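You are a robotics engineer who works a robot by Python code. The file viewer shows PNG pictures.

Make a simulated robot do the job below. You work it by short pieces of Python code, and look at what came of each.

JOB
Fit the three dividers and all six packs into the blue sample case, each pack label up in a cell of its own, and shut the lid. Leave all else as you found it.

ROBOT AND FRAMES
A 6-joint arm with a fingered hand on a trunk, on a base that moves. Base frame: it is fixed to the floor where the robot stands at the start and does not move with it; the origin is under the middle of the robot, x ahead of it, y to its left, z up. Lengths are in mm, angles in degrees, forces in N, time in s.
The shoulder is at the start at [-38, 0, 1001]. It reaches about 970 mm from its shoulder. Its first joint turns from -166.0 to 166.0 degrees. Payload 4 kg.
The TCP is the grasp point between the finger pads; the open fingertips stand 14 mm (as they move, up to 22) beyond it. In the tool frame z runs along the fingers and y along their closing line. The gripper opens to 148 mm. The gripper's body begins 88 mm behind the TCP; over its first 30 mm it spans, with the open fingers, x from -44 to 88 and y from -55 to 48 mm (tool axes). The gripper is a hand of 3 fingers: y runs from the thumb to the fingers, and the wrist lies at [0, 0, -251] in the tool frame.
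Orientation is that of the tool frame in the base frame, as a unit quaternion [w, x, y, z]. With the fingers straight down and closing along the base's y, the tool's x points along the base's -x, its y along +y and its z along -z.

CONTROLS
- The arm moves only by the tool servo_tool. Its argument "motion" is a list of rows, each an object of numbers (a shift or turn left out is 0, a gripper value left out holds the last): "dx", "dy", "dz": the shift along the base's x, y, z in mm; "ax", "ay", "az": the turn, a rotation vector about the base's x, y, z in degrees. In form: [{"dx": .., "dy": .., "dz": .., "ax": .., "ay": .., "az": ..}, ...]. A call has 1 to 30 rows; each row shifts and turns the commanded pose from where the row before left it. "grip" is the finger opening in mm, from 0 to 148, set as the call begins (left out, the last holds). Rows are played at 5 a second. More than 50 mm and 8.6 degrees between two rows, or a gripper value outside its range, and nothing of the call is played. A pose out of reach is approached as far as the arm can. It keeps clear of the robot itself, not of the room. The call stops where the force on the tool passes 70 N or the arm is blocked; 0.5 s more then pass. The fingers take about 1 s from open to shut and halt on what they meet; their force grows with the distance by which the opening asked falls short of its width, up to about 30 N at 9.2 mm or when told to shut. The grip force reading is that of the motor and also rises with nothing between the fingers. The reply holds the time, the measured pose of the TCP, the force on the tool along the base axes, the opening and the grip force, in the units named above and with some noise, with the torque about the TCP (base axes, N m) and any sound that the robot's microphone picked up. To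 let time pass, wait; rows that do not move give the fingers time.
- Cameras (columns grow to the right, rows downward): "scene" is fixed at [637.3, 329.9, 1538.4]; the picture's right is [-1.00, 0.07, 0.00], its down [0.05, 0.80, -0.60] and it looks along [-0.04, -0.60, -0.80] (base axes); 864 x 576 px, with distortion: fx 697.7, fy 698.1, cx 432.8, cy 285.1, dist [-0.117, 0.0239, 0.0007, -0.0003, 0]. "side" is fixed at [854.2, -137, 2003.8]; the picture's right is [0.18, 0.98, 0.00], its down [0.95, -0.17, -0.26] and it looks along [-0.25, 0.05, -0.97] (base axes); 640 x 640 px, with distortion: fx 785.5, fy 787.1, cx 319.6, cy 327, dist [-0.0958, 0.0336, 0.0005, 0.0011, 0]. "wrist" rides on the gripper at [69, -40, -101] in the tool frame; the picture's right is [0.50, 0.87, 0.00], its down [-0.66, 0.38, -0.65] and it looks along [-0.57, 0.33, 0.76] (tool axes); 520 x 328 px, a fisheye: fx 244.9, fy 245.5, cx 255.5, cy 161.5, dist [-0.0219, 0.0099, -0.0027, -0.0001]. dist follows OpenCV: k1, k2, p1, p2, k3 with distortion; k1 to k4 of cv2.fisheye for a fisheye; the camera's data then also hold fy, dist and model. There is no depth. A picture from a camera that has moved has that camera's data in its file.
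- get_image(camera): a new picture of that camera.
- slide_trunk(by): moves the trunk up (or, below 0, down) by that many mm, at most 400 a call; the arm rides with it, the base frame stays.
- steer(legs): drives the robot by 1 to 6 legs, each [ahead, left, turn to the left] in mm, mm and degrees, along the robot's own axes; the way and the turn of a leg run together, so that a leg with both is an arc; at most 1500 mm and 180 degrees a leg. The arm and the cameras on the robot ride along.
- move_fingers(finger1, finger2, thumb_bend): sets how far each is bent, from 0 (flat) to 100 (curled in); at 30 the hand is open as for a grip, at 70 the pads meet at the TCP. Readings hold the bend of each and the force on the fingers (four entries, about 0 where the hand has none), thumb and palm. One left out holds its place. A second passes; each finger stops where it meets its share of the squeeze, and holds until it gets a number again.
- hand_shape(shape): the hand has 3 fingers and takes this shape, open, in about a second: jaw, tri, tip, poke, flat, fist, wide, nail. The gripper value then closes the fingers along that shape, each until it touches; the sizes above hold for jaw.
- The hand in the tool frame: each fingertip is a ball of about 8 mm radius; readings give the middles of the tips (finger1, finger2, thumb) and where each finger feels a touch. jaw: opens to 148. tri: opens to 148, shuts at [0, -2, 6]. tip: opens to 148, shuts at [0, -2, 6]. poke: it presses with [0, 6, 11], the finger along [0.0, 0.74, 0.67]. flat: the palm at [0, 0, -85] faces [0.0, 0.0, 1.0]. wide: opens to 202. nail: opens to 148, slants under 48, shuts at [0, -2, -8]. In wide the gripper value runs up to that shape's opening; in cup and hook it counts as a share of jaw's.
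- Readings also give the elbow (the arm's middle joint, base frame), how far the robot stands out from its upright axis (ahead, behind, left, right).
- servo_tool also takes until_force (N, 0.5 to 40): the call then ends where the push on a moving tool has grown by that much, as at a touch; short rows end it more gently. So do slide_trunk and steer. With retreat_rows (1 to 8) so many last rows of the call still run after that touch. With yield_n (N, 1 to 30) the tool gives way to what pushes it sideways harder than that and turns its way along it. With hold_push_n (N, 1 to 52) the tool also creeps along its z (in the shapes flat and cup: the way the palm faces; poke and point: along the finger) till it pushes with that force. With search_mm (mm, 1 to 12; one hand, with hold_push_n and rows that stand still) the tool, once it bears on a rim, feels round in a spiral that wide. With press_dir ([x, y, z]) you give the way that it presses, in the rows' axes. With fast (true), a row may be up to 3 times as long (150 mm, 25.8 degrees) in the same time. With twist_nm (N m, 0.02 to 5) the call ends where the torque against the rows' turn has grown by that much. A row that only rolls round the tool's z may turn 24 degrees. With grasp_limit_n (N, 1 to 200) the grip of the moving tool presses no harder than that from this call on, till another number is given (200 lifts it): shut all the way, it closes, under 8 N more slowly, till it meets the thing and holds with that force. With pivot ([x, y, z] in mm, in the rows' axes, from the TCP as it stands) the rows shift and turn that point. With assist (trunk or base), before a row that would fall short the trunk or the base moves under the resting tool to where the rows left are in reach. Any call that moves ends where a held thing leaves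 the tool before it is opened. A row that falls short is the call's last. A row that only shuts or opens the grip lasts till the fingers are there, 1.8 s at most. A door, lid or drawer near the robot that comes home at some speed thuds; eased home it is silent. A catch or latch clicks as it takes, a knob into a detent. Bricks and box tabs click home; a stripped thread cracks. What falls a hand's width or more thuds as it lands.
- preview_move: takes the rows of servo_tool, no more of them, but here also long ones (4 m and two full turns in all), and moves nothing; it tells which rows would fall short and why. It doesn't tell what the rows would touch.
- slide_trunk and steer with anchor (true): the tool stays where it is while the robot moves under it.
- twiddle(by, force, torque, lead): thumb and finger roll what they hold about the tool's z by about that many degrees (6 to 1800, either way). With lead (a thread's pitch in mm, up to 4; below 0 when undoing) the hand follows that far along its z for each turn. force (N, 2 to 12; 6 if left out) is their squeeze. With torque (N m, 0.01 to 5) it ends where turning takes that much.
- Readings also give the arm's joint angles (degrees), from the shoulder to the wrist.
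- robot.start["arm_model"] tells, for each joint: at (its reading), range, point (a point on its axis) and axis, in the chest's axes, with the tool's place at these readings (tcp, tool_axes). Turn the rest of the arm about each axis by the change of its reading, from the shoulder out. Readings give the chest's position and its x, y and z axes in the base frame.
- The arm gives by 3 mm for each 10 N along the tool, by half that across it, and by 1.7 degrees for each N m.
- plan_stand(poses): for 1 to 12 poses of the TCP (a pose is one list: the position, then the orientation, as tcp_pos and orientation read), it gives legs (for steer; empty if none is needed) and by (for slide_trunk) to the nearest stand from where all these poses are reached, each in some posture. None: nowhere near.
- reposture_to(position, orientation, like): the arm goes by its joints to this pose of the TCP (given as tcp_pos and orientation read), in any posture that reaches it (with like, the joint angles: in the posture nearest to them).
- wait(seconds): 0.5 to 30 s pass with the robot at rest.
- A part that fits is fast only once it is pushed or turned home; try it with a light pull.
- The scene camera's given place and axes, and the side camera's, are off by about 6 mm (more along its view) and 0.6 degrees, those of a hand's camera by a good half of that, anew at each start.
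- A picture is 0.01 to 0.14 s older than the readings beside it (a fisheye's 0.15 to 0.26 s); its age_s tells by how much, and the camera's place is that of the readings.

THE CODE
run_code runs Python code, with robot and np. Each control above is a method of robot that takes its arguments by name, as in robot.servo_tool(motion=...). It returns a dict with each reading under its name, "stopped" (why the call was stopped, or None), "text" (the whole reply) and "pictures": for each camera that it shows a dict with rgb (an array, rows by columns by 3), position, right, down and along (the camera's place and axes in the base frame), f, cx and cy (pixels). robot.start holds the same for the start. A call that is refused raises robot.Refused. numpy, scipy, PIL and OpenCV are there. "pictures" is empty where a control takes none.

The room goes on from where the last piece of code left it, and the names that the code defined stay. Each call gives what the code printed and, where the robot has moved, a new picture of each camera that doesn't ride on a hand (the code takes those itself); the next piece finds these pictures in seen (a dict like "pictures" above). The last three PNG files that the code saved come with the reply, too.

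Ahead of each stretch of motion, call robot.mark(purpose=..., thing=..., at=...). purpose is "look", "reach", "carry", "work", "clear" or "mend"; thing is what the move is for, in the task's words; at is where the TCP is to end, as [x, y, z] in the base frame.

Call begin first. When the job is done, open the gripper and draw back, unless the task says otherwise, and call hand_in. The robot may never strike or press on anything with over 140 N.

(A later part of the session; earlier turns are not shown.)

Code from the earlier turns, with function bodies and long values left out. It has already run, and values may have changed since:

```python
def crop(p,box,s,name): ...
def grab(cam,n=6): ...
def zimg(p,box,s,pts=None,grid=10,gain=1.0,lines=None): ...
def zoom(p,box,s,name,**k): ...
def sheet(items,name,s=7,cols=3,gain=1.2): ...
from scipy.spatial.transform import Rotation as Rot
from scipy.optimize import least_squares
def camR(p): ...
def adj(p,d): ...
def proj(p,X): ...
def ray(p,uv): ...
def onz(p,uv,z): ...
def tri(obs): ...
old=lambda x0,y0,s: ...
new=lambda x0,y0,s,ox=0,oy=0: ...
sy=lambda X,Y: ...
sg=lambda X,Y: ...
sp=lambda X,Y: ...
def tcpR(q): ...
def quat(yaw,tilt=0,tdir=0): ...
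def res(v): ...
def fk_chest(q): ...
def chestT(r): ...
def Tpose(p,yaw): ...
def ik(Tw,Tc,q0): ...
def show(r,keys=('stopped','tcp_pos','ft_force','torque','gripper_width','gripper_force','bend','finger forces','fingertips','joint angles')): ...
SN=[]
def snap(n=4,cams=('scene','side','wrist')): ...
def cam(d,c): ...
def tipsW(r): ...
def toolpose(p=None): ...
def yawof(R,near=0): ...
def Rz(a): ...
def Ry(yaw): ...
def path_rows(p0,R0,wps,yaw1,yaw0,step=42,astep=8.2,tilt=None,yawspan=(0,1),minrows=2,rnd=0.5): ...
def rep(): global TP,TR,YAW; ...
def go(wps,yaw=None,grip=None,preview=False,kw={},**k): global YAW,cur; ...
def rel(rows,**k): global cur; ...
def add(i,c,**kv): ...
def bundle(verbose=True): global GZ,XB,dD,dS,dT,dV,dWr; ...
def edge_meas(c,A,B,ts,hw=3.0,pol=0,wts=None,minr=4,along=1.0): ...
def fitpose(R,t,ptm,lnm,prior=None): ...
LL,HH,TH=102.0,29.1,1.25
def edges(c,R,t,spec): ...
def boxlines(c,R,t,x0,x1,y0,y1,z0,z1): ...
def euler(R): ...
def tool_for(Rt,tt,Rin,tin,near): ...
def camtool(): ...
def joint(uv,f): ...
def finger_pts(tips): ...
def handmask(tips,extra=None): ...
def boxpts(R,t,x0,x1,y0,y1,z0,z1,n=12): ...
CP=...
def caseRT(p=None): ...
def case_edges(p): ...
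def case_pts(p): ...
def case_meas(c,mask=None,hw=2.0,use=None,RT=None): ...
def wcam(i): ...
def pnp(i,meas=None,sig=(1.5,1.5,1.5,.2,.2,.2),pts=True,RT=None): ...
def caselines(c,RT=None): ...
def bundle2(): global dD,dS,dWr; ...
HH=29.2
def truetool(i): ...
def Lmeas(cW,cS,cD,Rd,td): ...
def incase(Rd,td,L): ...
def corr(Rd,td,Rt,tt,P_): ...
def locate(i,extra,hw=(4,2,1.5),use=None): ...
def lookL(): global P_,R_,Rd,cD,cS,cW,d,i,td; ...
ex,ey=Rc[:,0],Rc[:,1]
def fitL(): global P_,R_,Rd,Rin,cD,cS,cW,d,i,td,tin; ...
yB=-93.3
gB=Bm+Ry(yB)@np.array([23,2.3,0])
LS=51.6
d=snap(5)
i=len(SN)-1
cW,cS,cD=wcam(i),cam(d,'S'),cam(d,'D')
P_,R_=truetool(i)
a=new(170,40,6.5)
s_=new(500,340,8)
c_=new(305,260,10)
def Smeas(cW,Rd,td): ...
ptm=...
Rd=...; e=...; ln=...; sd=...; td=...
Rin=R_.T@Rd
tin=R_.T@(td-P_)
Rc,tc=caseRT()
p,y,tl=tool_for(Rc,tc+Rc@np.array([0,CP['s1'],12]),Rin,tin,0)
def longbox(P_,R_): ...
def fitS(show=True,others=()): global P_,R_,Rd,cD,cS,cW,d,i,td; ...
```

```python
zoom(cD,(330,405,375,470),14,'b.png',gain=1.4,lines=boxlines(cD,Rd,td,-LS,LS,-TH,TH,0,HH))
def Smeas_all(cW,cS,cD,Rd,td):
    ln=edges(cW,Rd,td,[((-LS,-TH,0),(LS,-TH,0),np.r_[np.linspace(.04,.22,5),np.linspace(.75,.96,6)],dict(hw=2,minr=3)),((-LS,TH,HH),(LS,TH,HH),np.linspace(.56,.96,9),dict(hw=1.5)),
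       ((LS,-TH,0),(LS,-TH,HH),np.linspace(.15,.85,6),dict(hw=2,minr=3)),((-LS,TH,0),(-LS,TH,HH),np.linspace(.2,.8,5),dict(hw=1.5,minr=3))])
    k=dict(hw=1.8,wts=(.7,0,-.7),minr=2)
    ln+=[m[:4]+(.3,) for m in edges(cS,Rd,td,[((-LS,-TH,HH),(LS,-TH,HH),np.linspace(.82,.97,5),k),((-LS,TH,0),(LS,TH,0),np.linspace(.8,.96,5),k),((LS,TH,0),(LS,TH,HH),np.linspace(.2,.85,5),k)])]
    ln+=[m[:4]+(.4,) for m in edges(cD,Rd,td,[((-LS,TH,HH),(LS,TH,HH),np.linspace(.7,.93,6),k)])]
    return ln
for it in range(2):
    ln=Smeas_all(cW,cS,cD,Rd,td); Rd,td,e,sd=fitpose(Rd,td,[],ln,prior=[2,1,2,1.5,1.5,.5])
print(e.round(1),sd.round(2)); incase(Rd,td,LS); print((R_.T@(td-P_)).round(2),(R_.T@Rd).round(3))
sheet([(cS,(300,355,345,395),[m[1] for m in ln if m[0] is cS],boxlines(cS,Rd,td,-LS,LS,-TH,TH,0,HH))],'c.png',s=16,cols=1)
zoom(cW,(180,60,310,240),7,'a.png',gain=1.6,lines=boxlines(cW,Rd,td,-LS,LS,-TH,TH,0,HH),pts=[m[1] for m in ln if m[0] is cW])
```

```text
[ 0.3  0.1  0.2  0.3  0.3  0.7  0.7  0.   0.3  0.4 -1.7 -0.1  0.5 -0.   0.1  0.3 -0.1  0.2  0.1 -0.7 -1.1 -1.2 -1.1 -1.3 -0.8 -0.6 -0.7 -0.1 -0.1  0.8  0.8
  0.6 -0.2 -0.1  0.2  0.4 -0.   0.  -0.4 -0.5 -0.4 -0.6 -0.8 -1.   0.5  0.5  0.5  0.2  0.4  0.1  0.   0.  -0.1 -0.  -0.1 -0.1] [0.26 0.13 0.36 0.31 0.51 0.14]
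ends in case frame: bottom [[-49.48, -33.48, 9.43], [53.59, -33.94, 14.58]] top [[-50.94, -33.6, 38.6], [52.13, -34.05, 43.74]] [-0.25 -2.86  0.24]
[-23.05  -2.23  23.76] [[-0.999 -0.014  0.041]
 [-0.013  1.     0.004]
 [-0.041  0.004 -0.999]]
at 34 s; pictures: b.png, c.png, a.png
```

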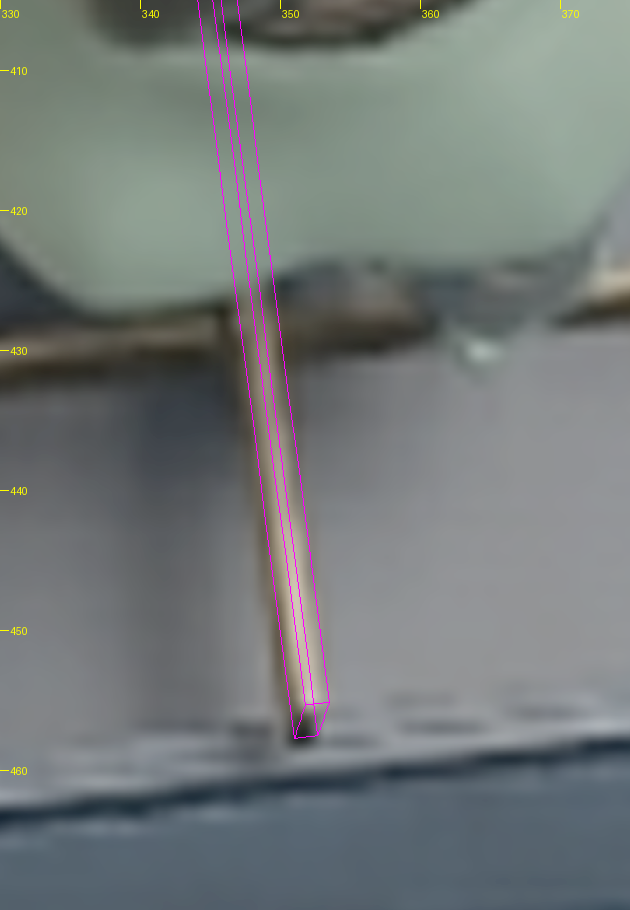

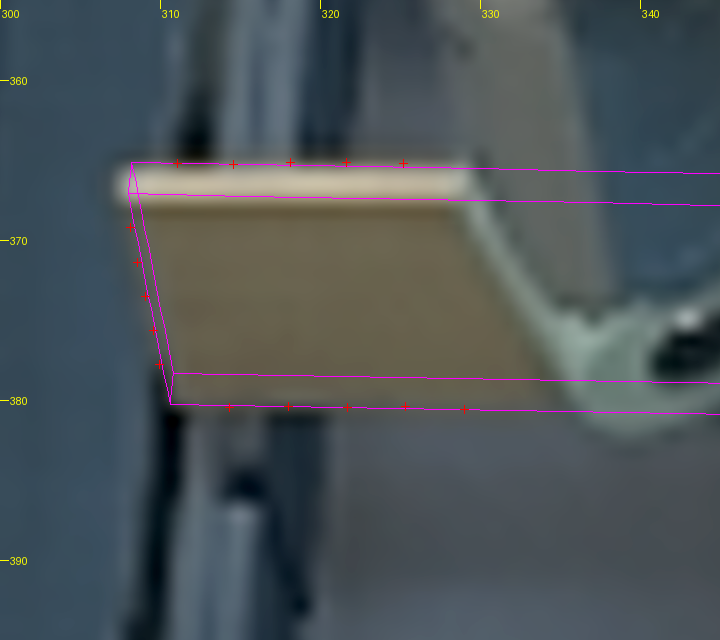

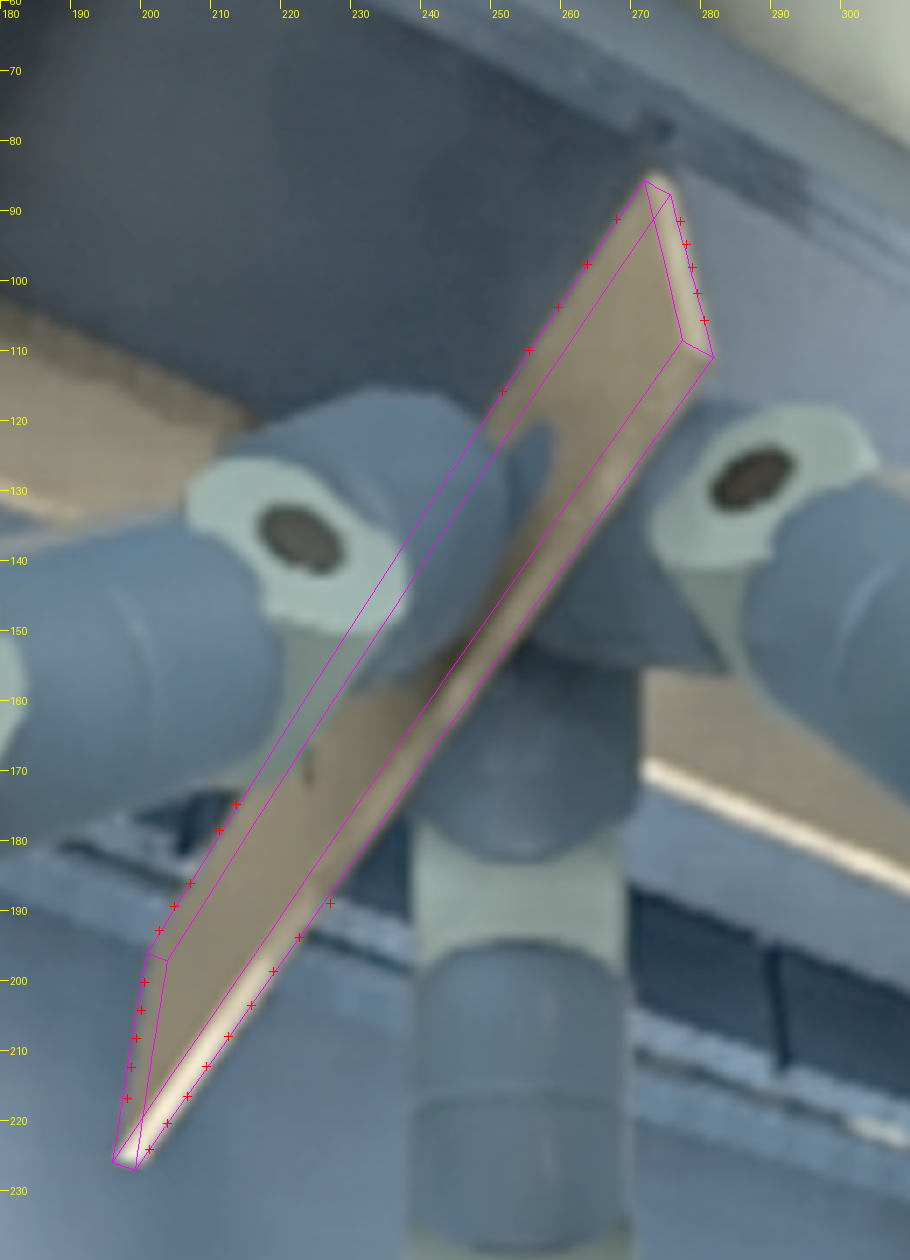

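```python
def fitdims(R,t,dims,ptm,lnm,prior,dprior):
    """model points given as multipliers of dims"""
    rays=[ray(m[0],m[1]) for m in lnm]; d0=np.array(dims,float)
    def f(v):
        Rr=R@Rot.from_rotvec(np.radians(v[3:6])).as_matrix(); tt=t+R@v[:3]; k=(d0+v[6:])/d0; r=[]
        for c,uv,Pm,sg in ptm: r+=list((proj(c,tt+Rr@(np.array(Pm,float)*k))[0]-uv)/sg)
        for (c,uv,A,B,sg),dr_ in zip(lnm,rays):
            n=np.cross(tt+Rr@(A*k)-c['position'],tt+Rr@(B*k)-c['position']); r.append(n@dr_/np.linalg.norm(n)*c['f']/sg)
        return np.r_[r,v[:6]/np.array(prior)*3,v[6:]/np.array(dprior)*3]
    s=least_squares(f,np.zeros(9),loss='soft_l1',f_scale=2); v=s.x
    return R@Rot.from_rotvec(np.radians(v[3:6])).as_matrix(),t+R@v[:3],d0+v[6:],s.fun,np.sqrt(np.diag(np.linalg.pinv(s.jac.T@s.jac)))
a=new(180,60,7); s_=new(300,355,16); c_=new(330,405,14)
ptm=[(cW,a(130,1166),(LS,0,HH),.5),(cW,a(657,175),(-LS,0,0),.5),(cS,s_(117,185),(LS,0,HH),.3),(cS,s_(166,409),(LS,TH,0),.3)]
Rd=R_@Rin; td=P_+R_@tin
Rd,td,dm,e,sd=fitdims(Rd,td,(LS,TH,HH),ptm,ln,[6,3,6,3,1,1],[2,1,3]); print(dm,e.round(1),sd.round(2))
LS,TH,HH=dm; incase(Rd,td,LS); print((R_.T@(td-P_)).round(2),(R_.T@Rd).round(3))
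```

```text
[52.34957958  1.11892712 29.7968531 ] [-1.9  0.8  1.1  0.6  0.5 -0.8  1.9 -0.1 -0.2 -0.4 -0.3 -0.1 -0.2  0.6  0.6 -0.1  0.2  0.3 -1.4  0.1  0.6  0.1  0.2  0.4 -0.1  0.2  0.  -0.1 -0.6 -0.7 -0.7
 -0.9  0.3  0.1 -0.3 -0.  -0.4  0.4  0.7  0.8  0.3  0.7 -0.4  0.1 -0.   0.3  0.2 -0.7 -0.2  0.1  0.4  0.7  0.1  0.2  0.2  0.   0.2  0.   0.1 -0.4  0.4 -0.1
 -0.7  0.2  1.1 -0.4  0.6] [0.19 0.11 0.41 0.3  0.3  0.14 0.13 0.1  0.49]
ends in case frame: bottom [[-51.32, -34.54, 12.03], [53.36, -33.88, 13.8]] top [[-51.82, -34.54, 41.83], [52.86, -33.88, 43.59]] [ 0.36 -0.97 -0.  ]
[-22.03  -2.72  22.84] [[-1.    -0.003  0.008]
 [-0.003  1.     0.008]
 [-0.008  0.008 -1.   ]]
at 34 s; pictures: none, as the robot has not moved
```

```python
Rin=R_.T@Rd; tin=R_.T@(td-P_); LS=52.0; TH=1.2; HH=29.6
dp,da=corr(Rd,td,Rc,tc+Rc@np.array([0,CP['s1'],3]),P_); print(dp,da); da=da*[1,.6,.8]
robot.mark(purpose='carry',thing='first short divider',at=[float(x) for x in P_+dp+[0,0,-26]])
rel([np.r_[dp*[.7,.7,.45],da*.7],np.r_[dp*[.3,.3,.35],da*.3],[0,0,dp[2]*.2],[0,0,-2],[0,0,-2],[0,0,-2.5],[0,0,0]],until_force=3)
fitS()
zoom(cS,(295,350,420,420),9,'b.png',gain=1.4,lines=boxlines(cS,Rd,td,-LS,LS,-TH,TH,0,HH))
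```

```text
[-0.61304039  0.19565691 -9.54460315] [ 0.05806479  0.96353342 -0.36287027]
t 35.6 stop: None | TP [666.09 -60.74 846.45] yaw -2.95 ztilt [-0.62  0.39] | read [667.0, -61.1, 846.6] F [-0.6, -0.5, 0.4] T [-0.01, -0.11, 0.0] w 2.4 gf 30.4
   tips [[4.4, 3.4, 5.1], [-4.8, 3.2, 5.1], [0.6, -8.4, 5.3]] bend [71.0, 71.0, 69.0] ff [0.0, 0.0, 0.1, 0.0, 27.9, 0.0] q [-11.1, 11.8, 0.0, 115.6, -2.5, 42.2, -74.0]
   >> ['touch: [-, -, [-0.1, -4.0, 4.9]]', "joints allow a turn about the tool's z of: [240.0, -100.0]"]
view 15 n 78 rms 0.48 dV [ 0.04  0.83  1.08 -0.36  0.   -0.09]
ends in case frame: bottom [[-50.99, -34.74, -2.98], [53.0, -34.15, -2.68]] top [[-51.08, -34.77, 26.62], [52.92, -34.17, 26.92]] [ 0.33 -0.17  0.04]
at 36 s; pictures: scene, side, a.png, b.png
```

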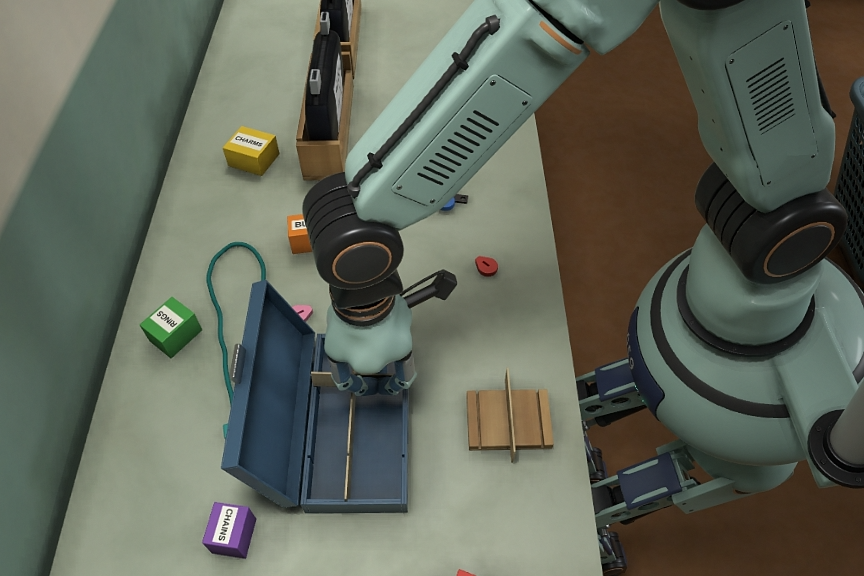

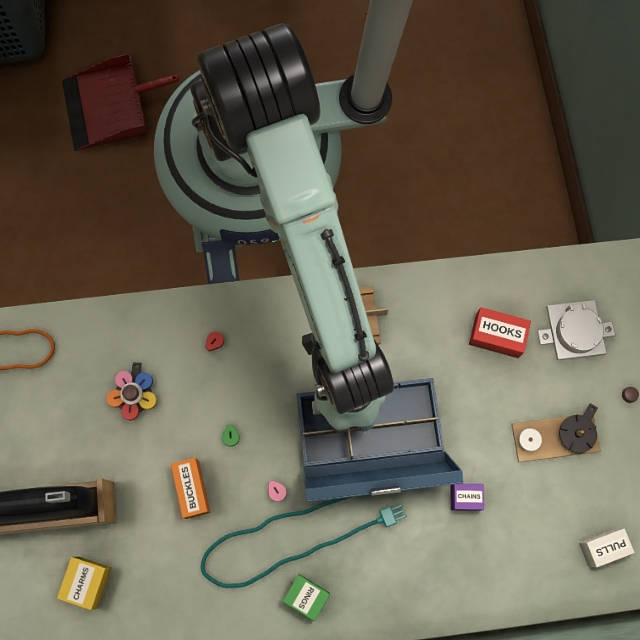

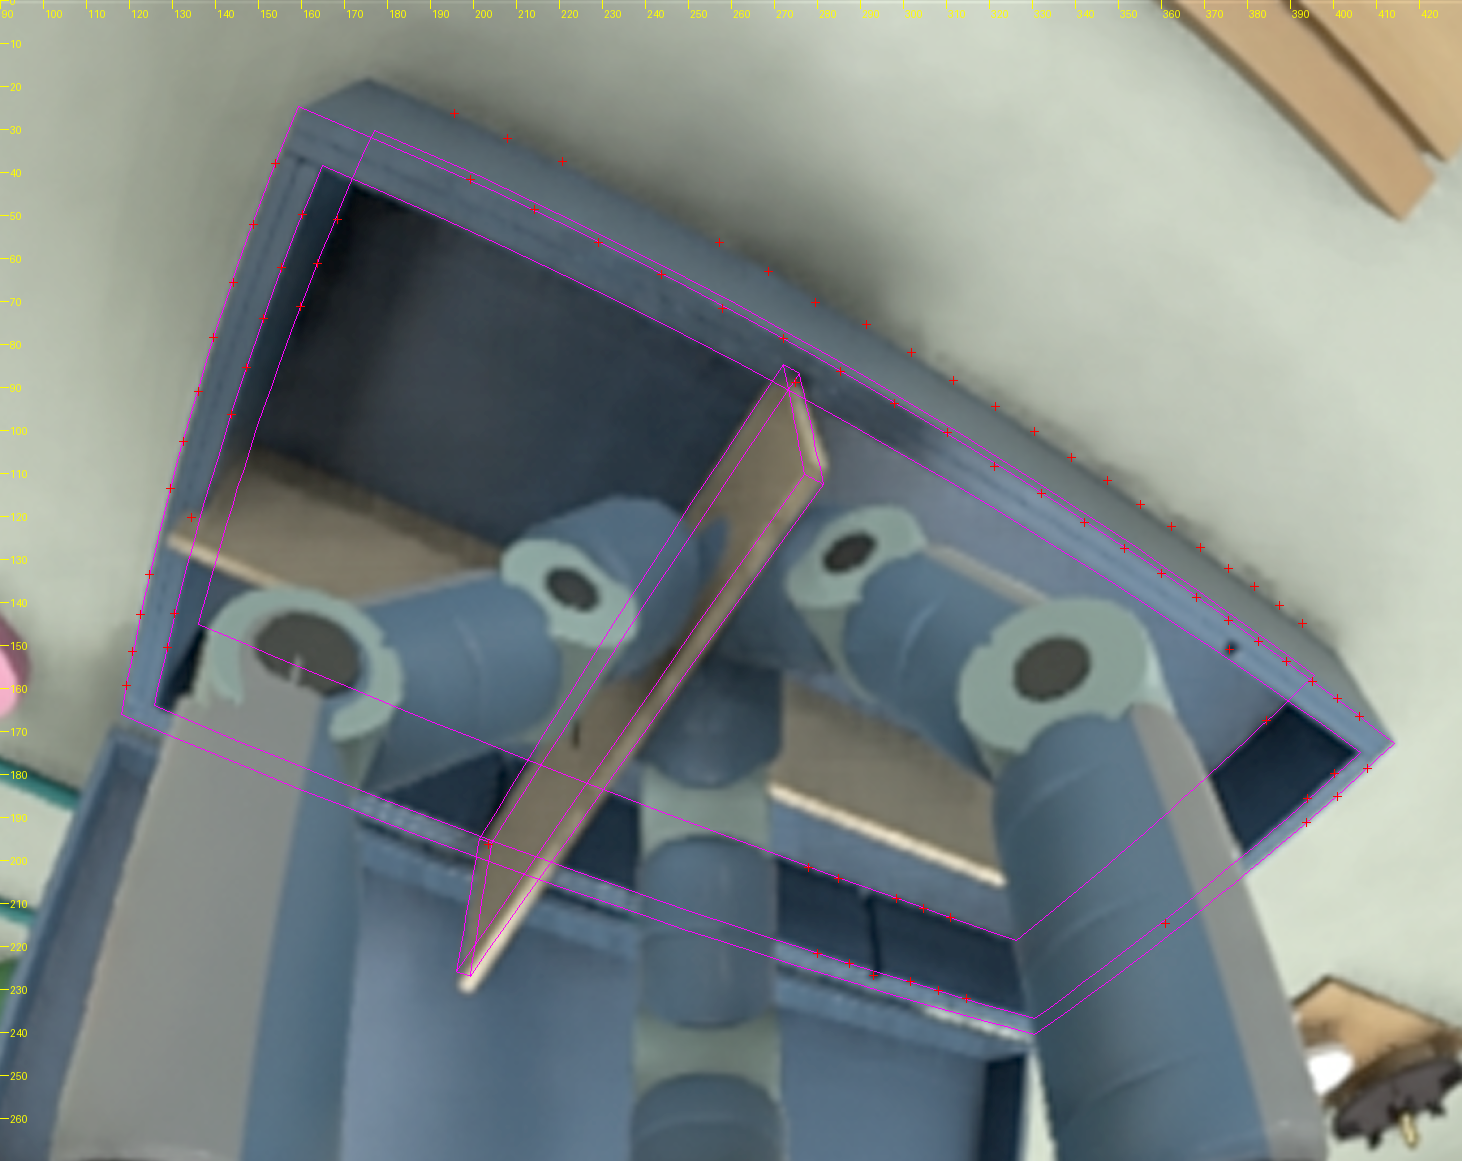

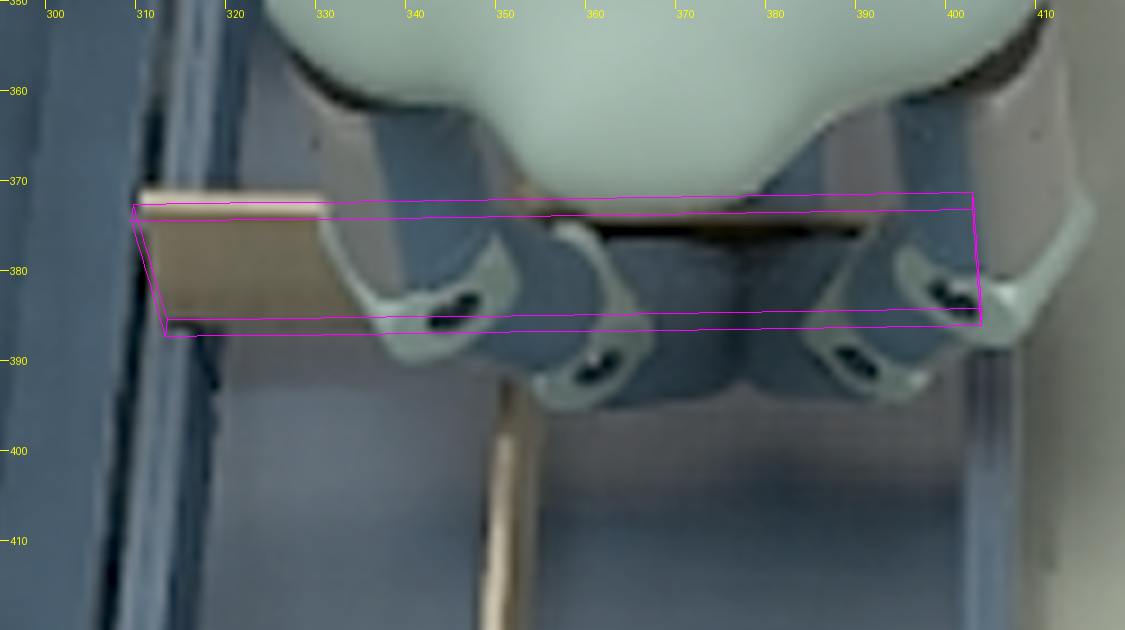

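```python
rel([np.r_[-ex*.7],np.r_[-ex*.7],[0,0,0],[0,0,0]],until_force=3)
fitS()
zoom(cS,(295,350,420,420),9,'b.png',gain=1.4,lines=boxlines(cS,Rd,td,-LS,LS,-TH,TH,0,HH))
```

```text
t 36.6 stop: None | TP [666.07 -59.81 845.62] yaw -3.06 ztilt [-0.61  0.49] | read [666.5, -58.7, 845.6] F [-0.03, 0.28, 0.67] T [0.0, -0.09, 0.02] w 2.4 gf 29.8
   tips [[4.4, 3.4, 5.1], [-4.8, 3.2, 5.1], [0.6, -8.4, 5.3]] bend [71.0, 71.0, 69.0] ff [0.0, 0.0, 0.1, 0.0, 27.9, 0.0] q [-11.2, 11.7, 0.0, 115.9, -2.5, 41.9, -73.9]
   >> ['touch: [-, -, [0.5, -3.5, 4.3]]', "joints allow a turn about the tool's z of: [240.0, -100.0]"]
view 16 n 78 rms 0.54 dV [-0.01 -0.32  0.77 -0.27 -0.07 -0.19]
ends in case frame: bottom [[-52.04, -34.62, -4.44], [51.96, -34.17, -4.16]] top [[-52.11, -34.61, 25.16], [51.89, -34.16, 25.44]] [ 0.25 -0.15 -0.02]
at 37 s; pictures: scene, side, a.png, b.png
```

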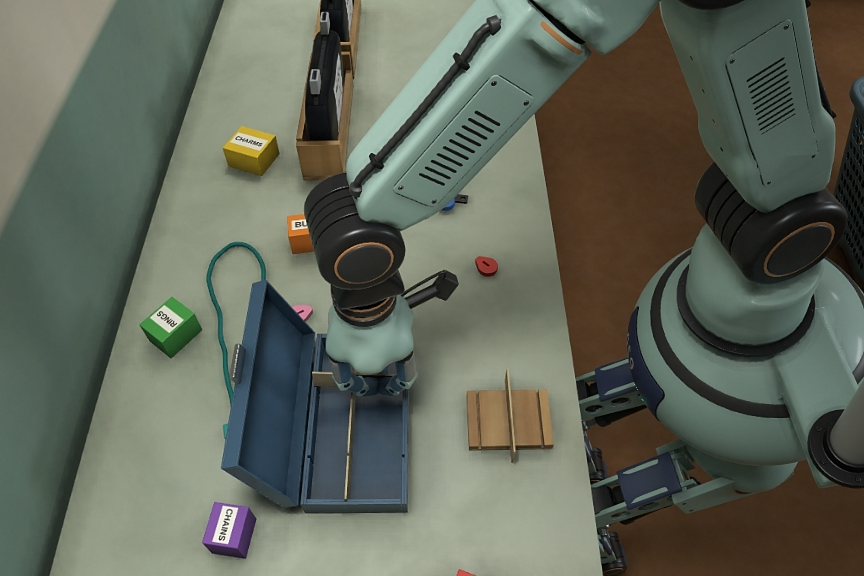

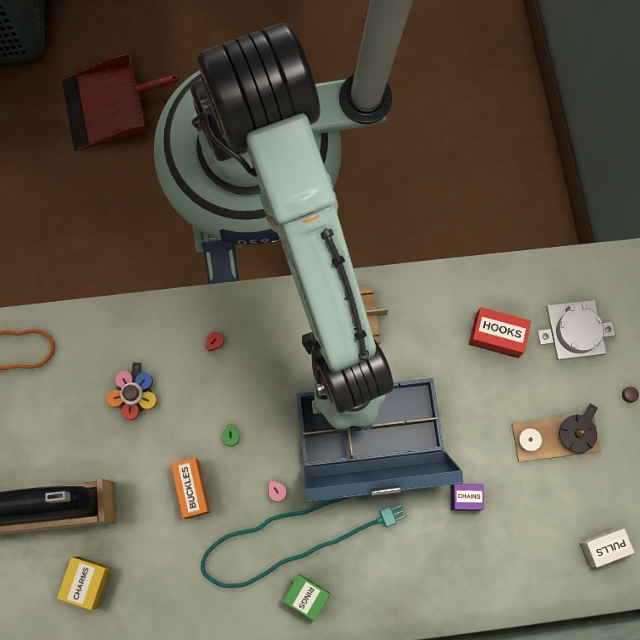

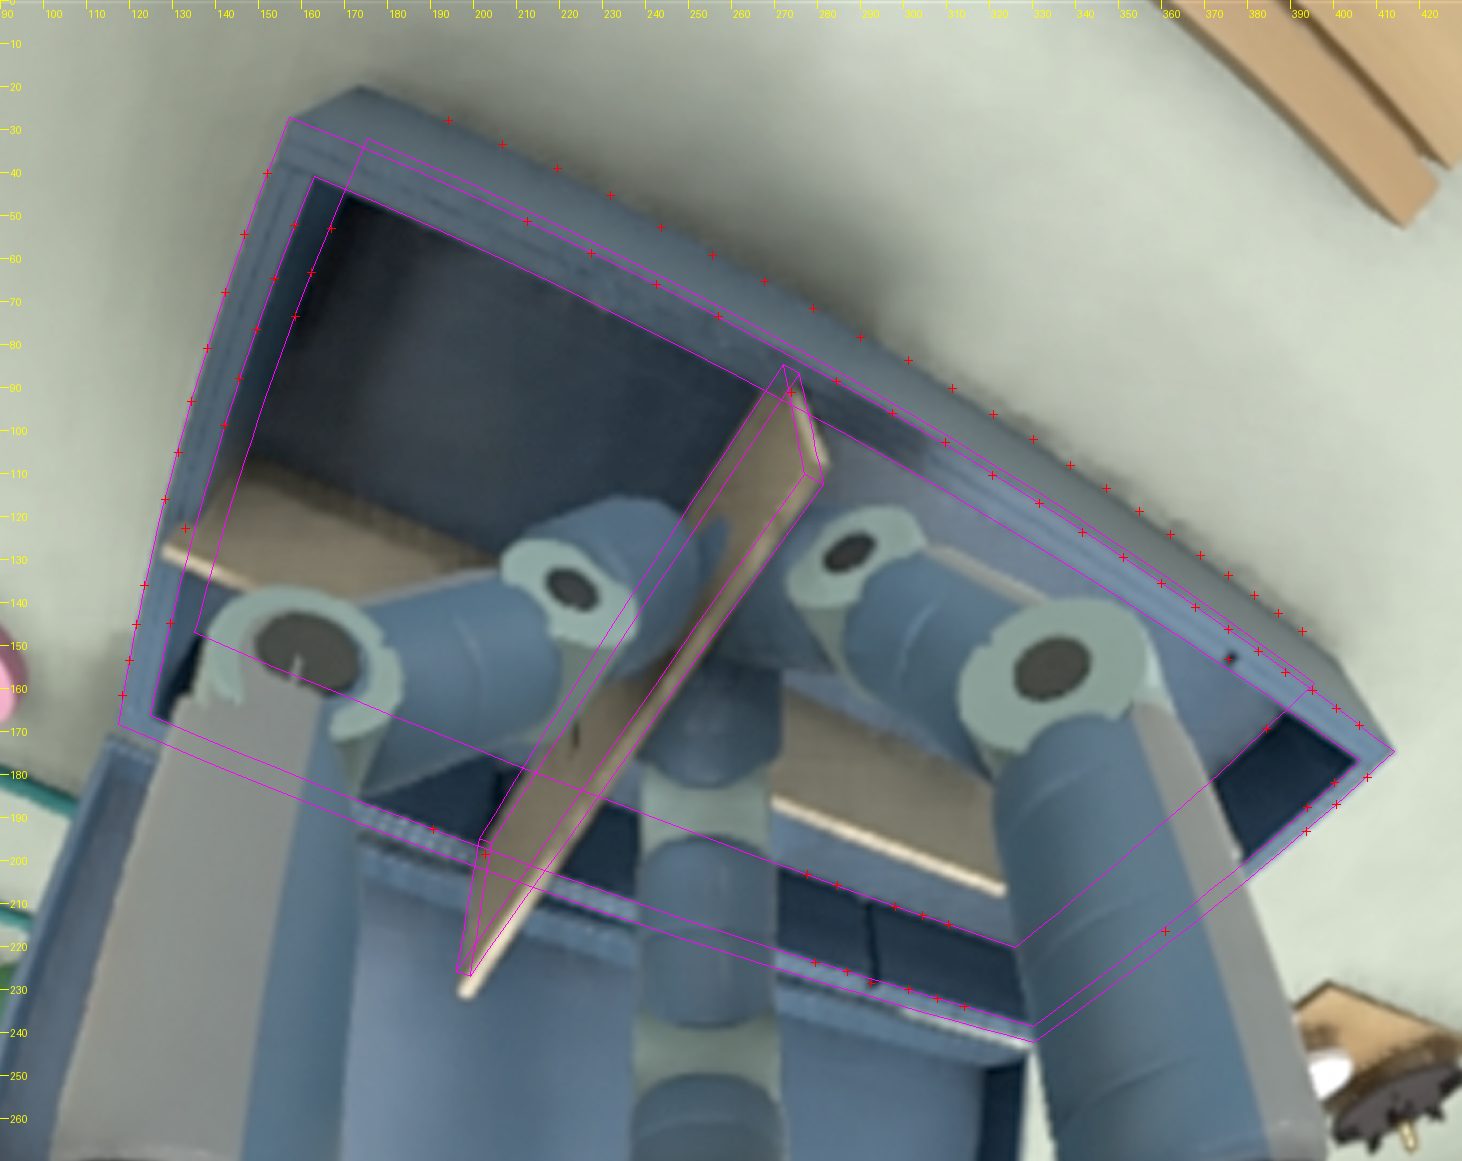

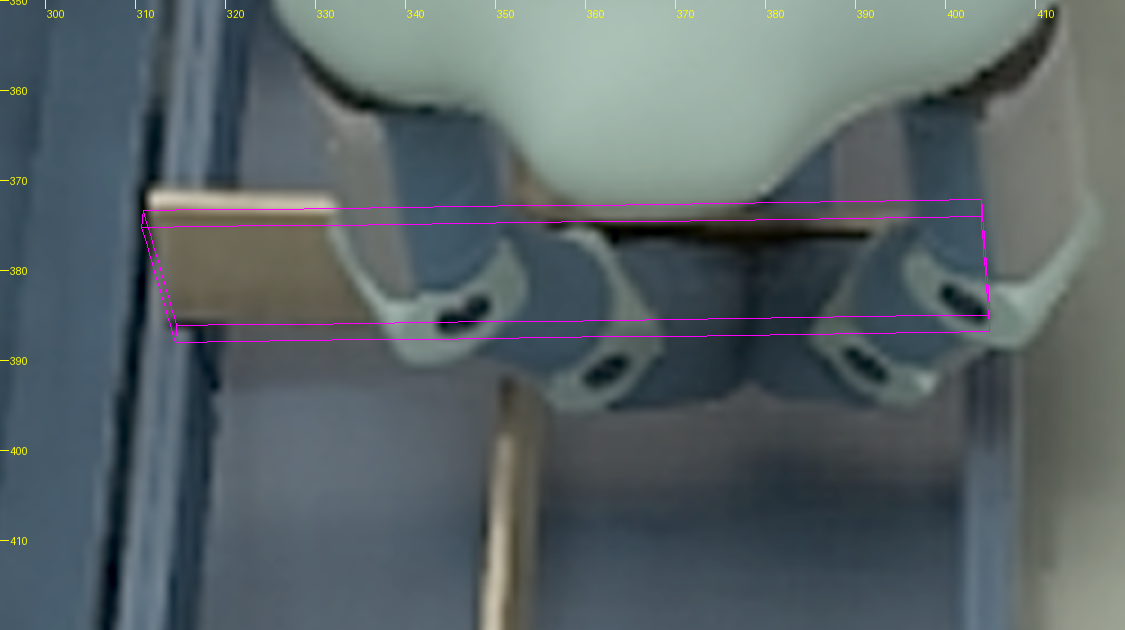

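```python
rel([np.r_[-ex*.6],np.r_[-ex*.6],[0,0,0],[0,0,0]],until_force=3)
fitS()
zoom(cS,(295,350,420,420),9,'b.png',gain=1.4,lines=boxlines(cS,Rd,td,-LS,LS,-TH,TH,0,HH))
```

```text
t 37.6 stop: None | TP [666.48 -60.2  844.35] yaw -2.98 ztilt [-0.69  0.38] | read [666.3, -59.6, 845.5] F [1.2, -0.27, -0.11] T [0.0, -0.01, 0.0] w 2.4 gf 29.9
   tips [[4.4, 3.4, 5.1], [-4.8, 3.2, 5.1], [0.6, -8.4, 5.3]] bend [71.0, 71.0, 69.0] ff [0.0, 0.0, 0.0, 0.1, 28.0, 0.1] q [-11.2, 11.7, 0.0, 116.0, -2.5, 41.9, -73.9]
   >> ['touch: [-, -, [-0.4, -3.9, 5.5]]', "joints allow a turn about the tool's z of: [240.0, -100.0]"]
view 17 n 79 rms 0.56 dV [ 0.71 -0.13 -0.67 -0.3  -0.02 -0.12]
ends in case frame: bottom [[-52.69, -34.67, -4.38], [51.3, -34.1, -4.27]] top [[-52.73, -34.65, 25.22], [51.27, -34.08, 25.33]] [ 0.31 -0.06 -0.04]
at 38 s; pictures: scene, side, a.png, b.png
```

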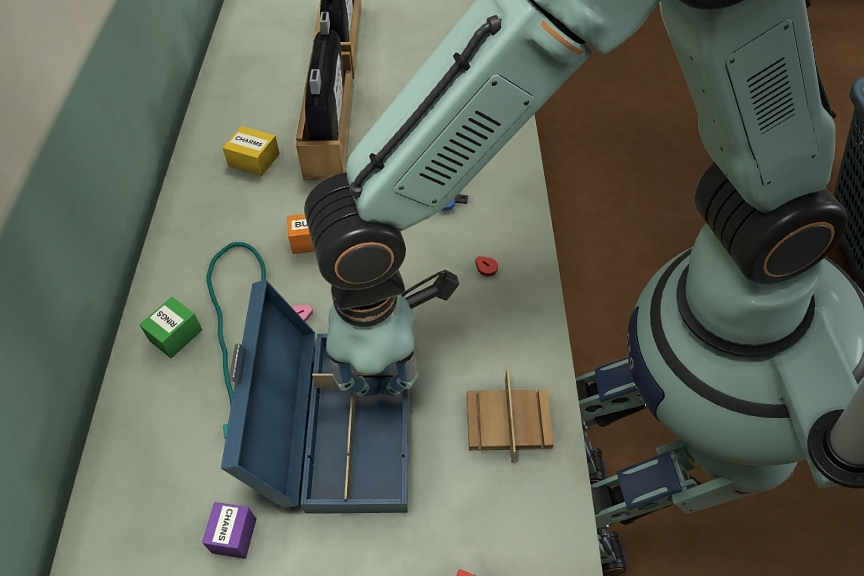

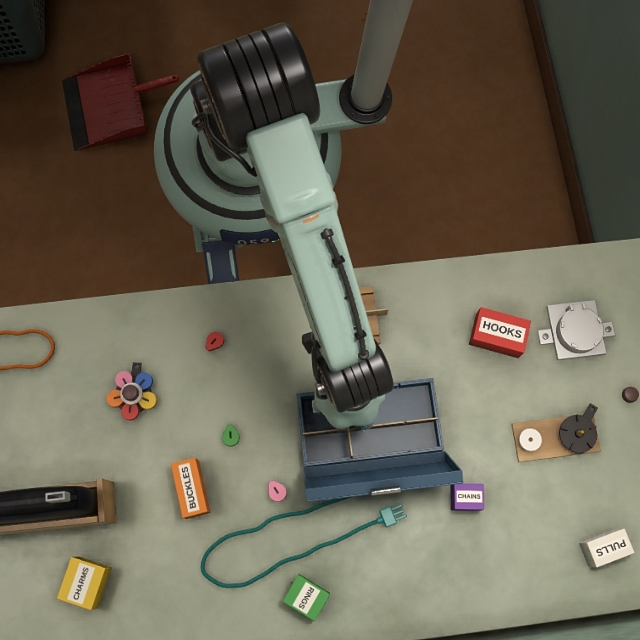

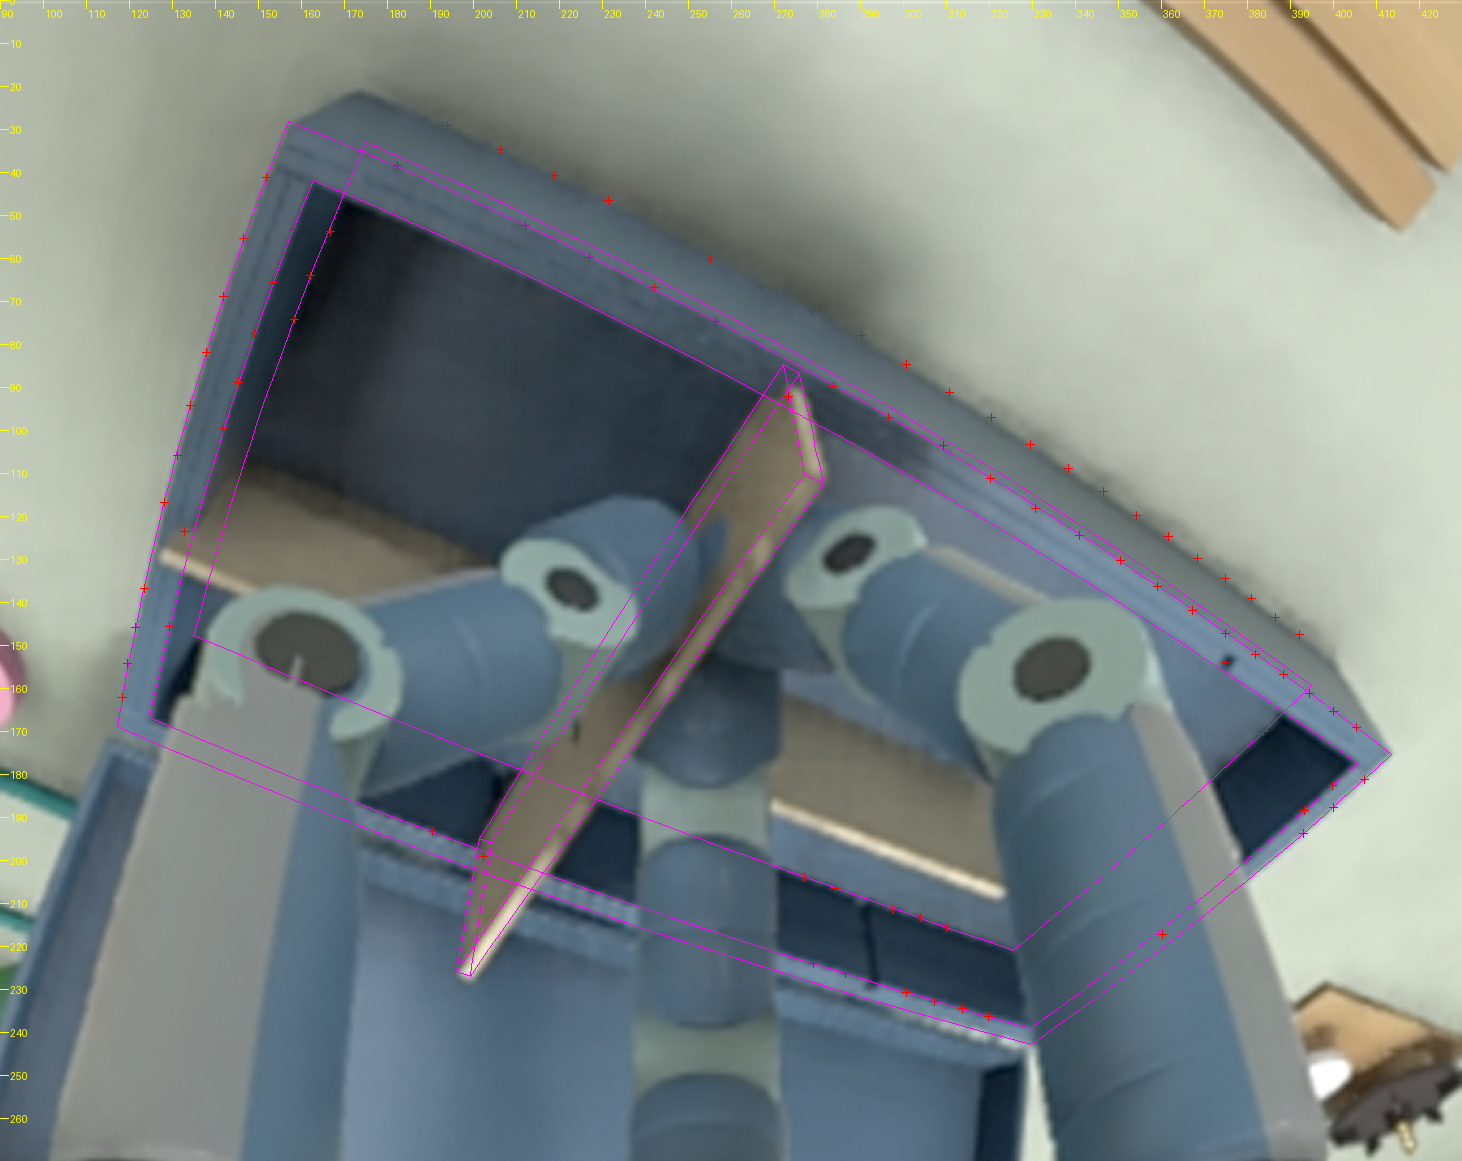

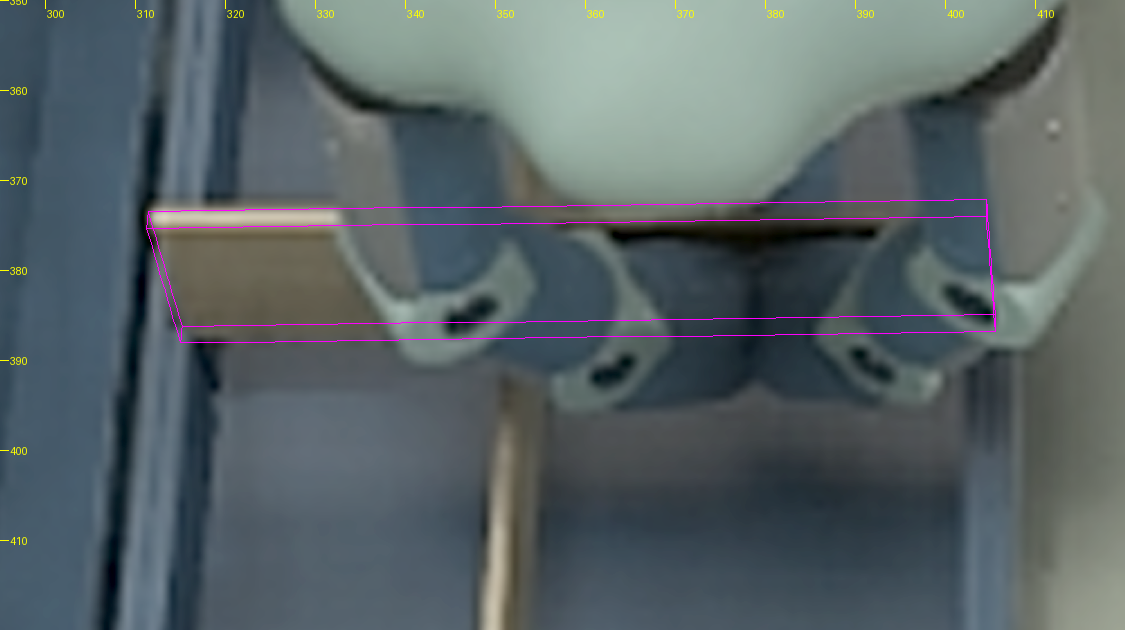

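```python
rel([np.r_[ex*.6+[0,0,-2]],[0,0,-3],[0,0,-3],[0,0,-4],[0,0,-3],[0,0,-2],[0,0,-2],[0,0,-2],[0,0,-1.5]],until_force=6)
fitS()
zoom(cS,(295,350,420,420),9,'b.png',gain=1.4,lines=boxlines(cS,Rd,td,-LS,LS,-TH,TH,0,HH))
```

```text
t 39.9 stop: stopped in row 9: the force on the tool changed by as much as was asked; the commanded pose now lies on the row's line, as far along as the tool got | TP [666.9  -60.2  827.07] yaw -2.97 ztilt [-0.73  0.48] | read [666.5, -59.4, 827.4] F [0.4, 1.3, 1.6] T [-0.02, 0.04, -0.01] w 2.4 gf 30.7
   tips [[4.4, 3.4, 5.1], [-4.8, 3.2, 5.1], [0.6, -8.4, 5.3]] bend [71.0, 71.0, 69.0] ff [0.0, 0.0, 0.1, 0.1, 28.2, 0.0] q [-11.1, 13.7, 0.0, 116.6, -2.6, 39.4, -73.9]
   >> ['touch: [-, -, [0.3, -3.8, 4.8]]', "joints allow a turn about the tool's z of: [240.0, -100.0]", "stopped in row 9: the force on the tool changed by as much as was asked; the commanded pose now lies on the row's line, as far along as the tool got"]
view 18 n 74 rms 0.52 dV [ 0.95 -0.72 -0.11 -0.3  -0.12 -0.09]
ends in case frame: bottom [[-52.37, -34.61, -22.46], [51.63, -34.2, -22.39]] top [[-52.39, -34.62, 7.14], [51.6, -34.21, 7.21]] [ 0.23 -0.04  0.02]
at 40 s; pictures: scene, side, a.png, b.png
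```

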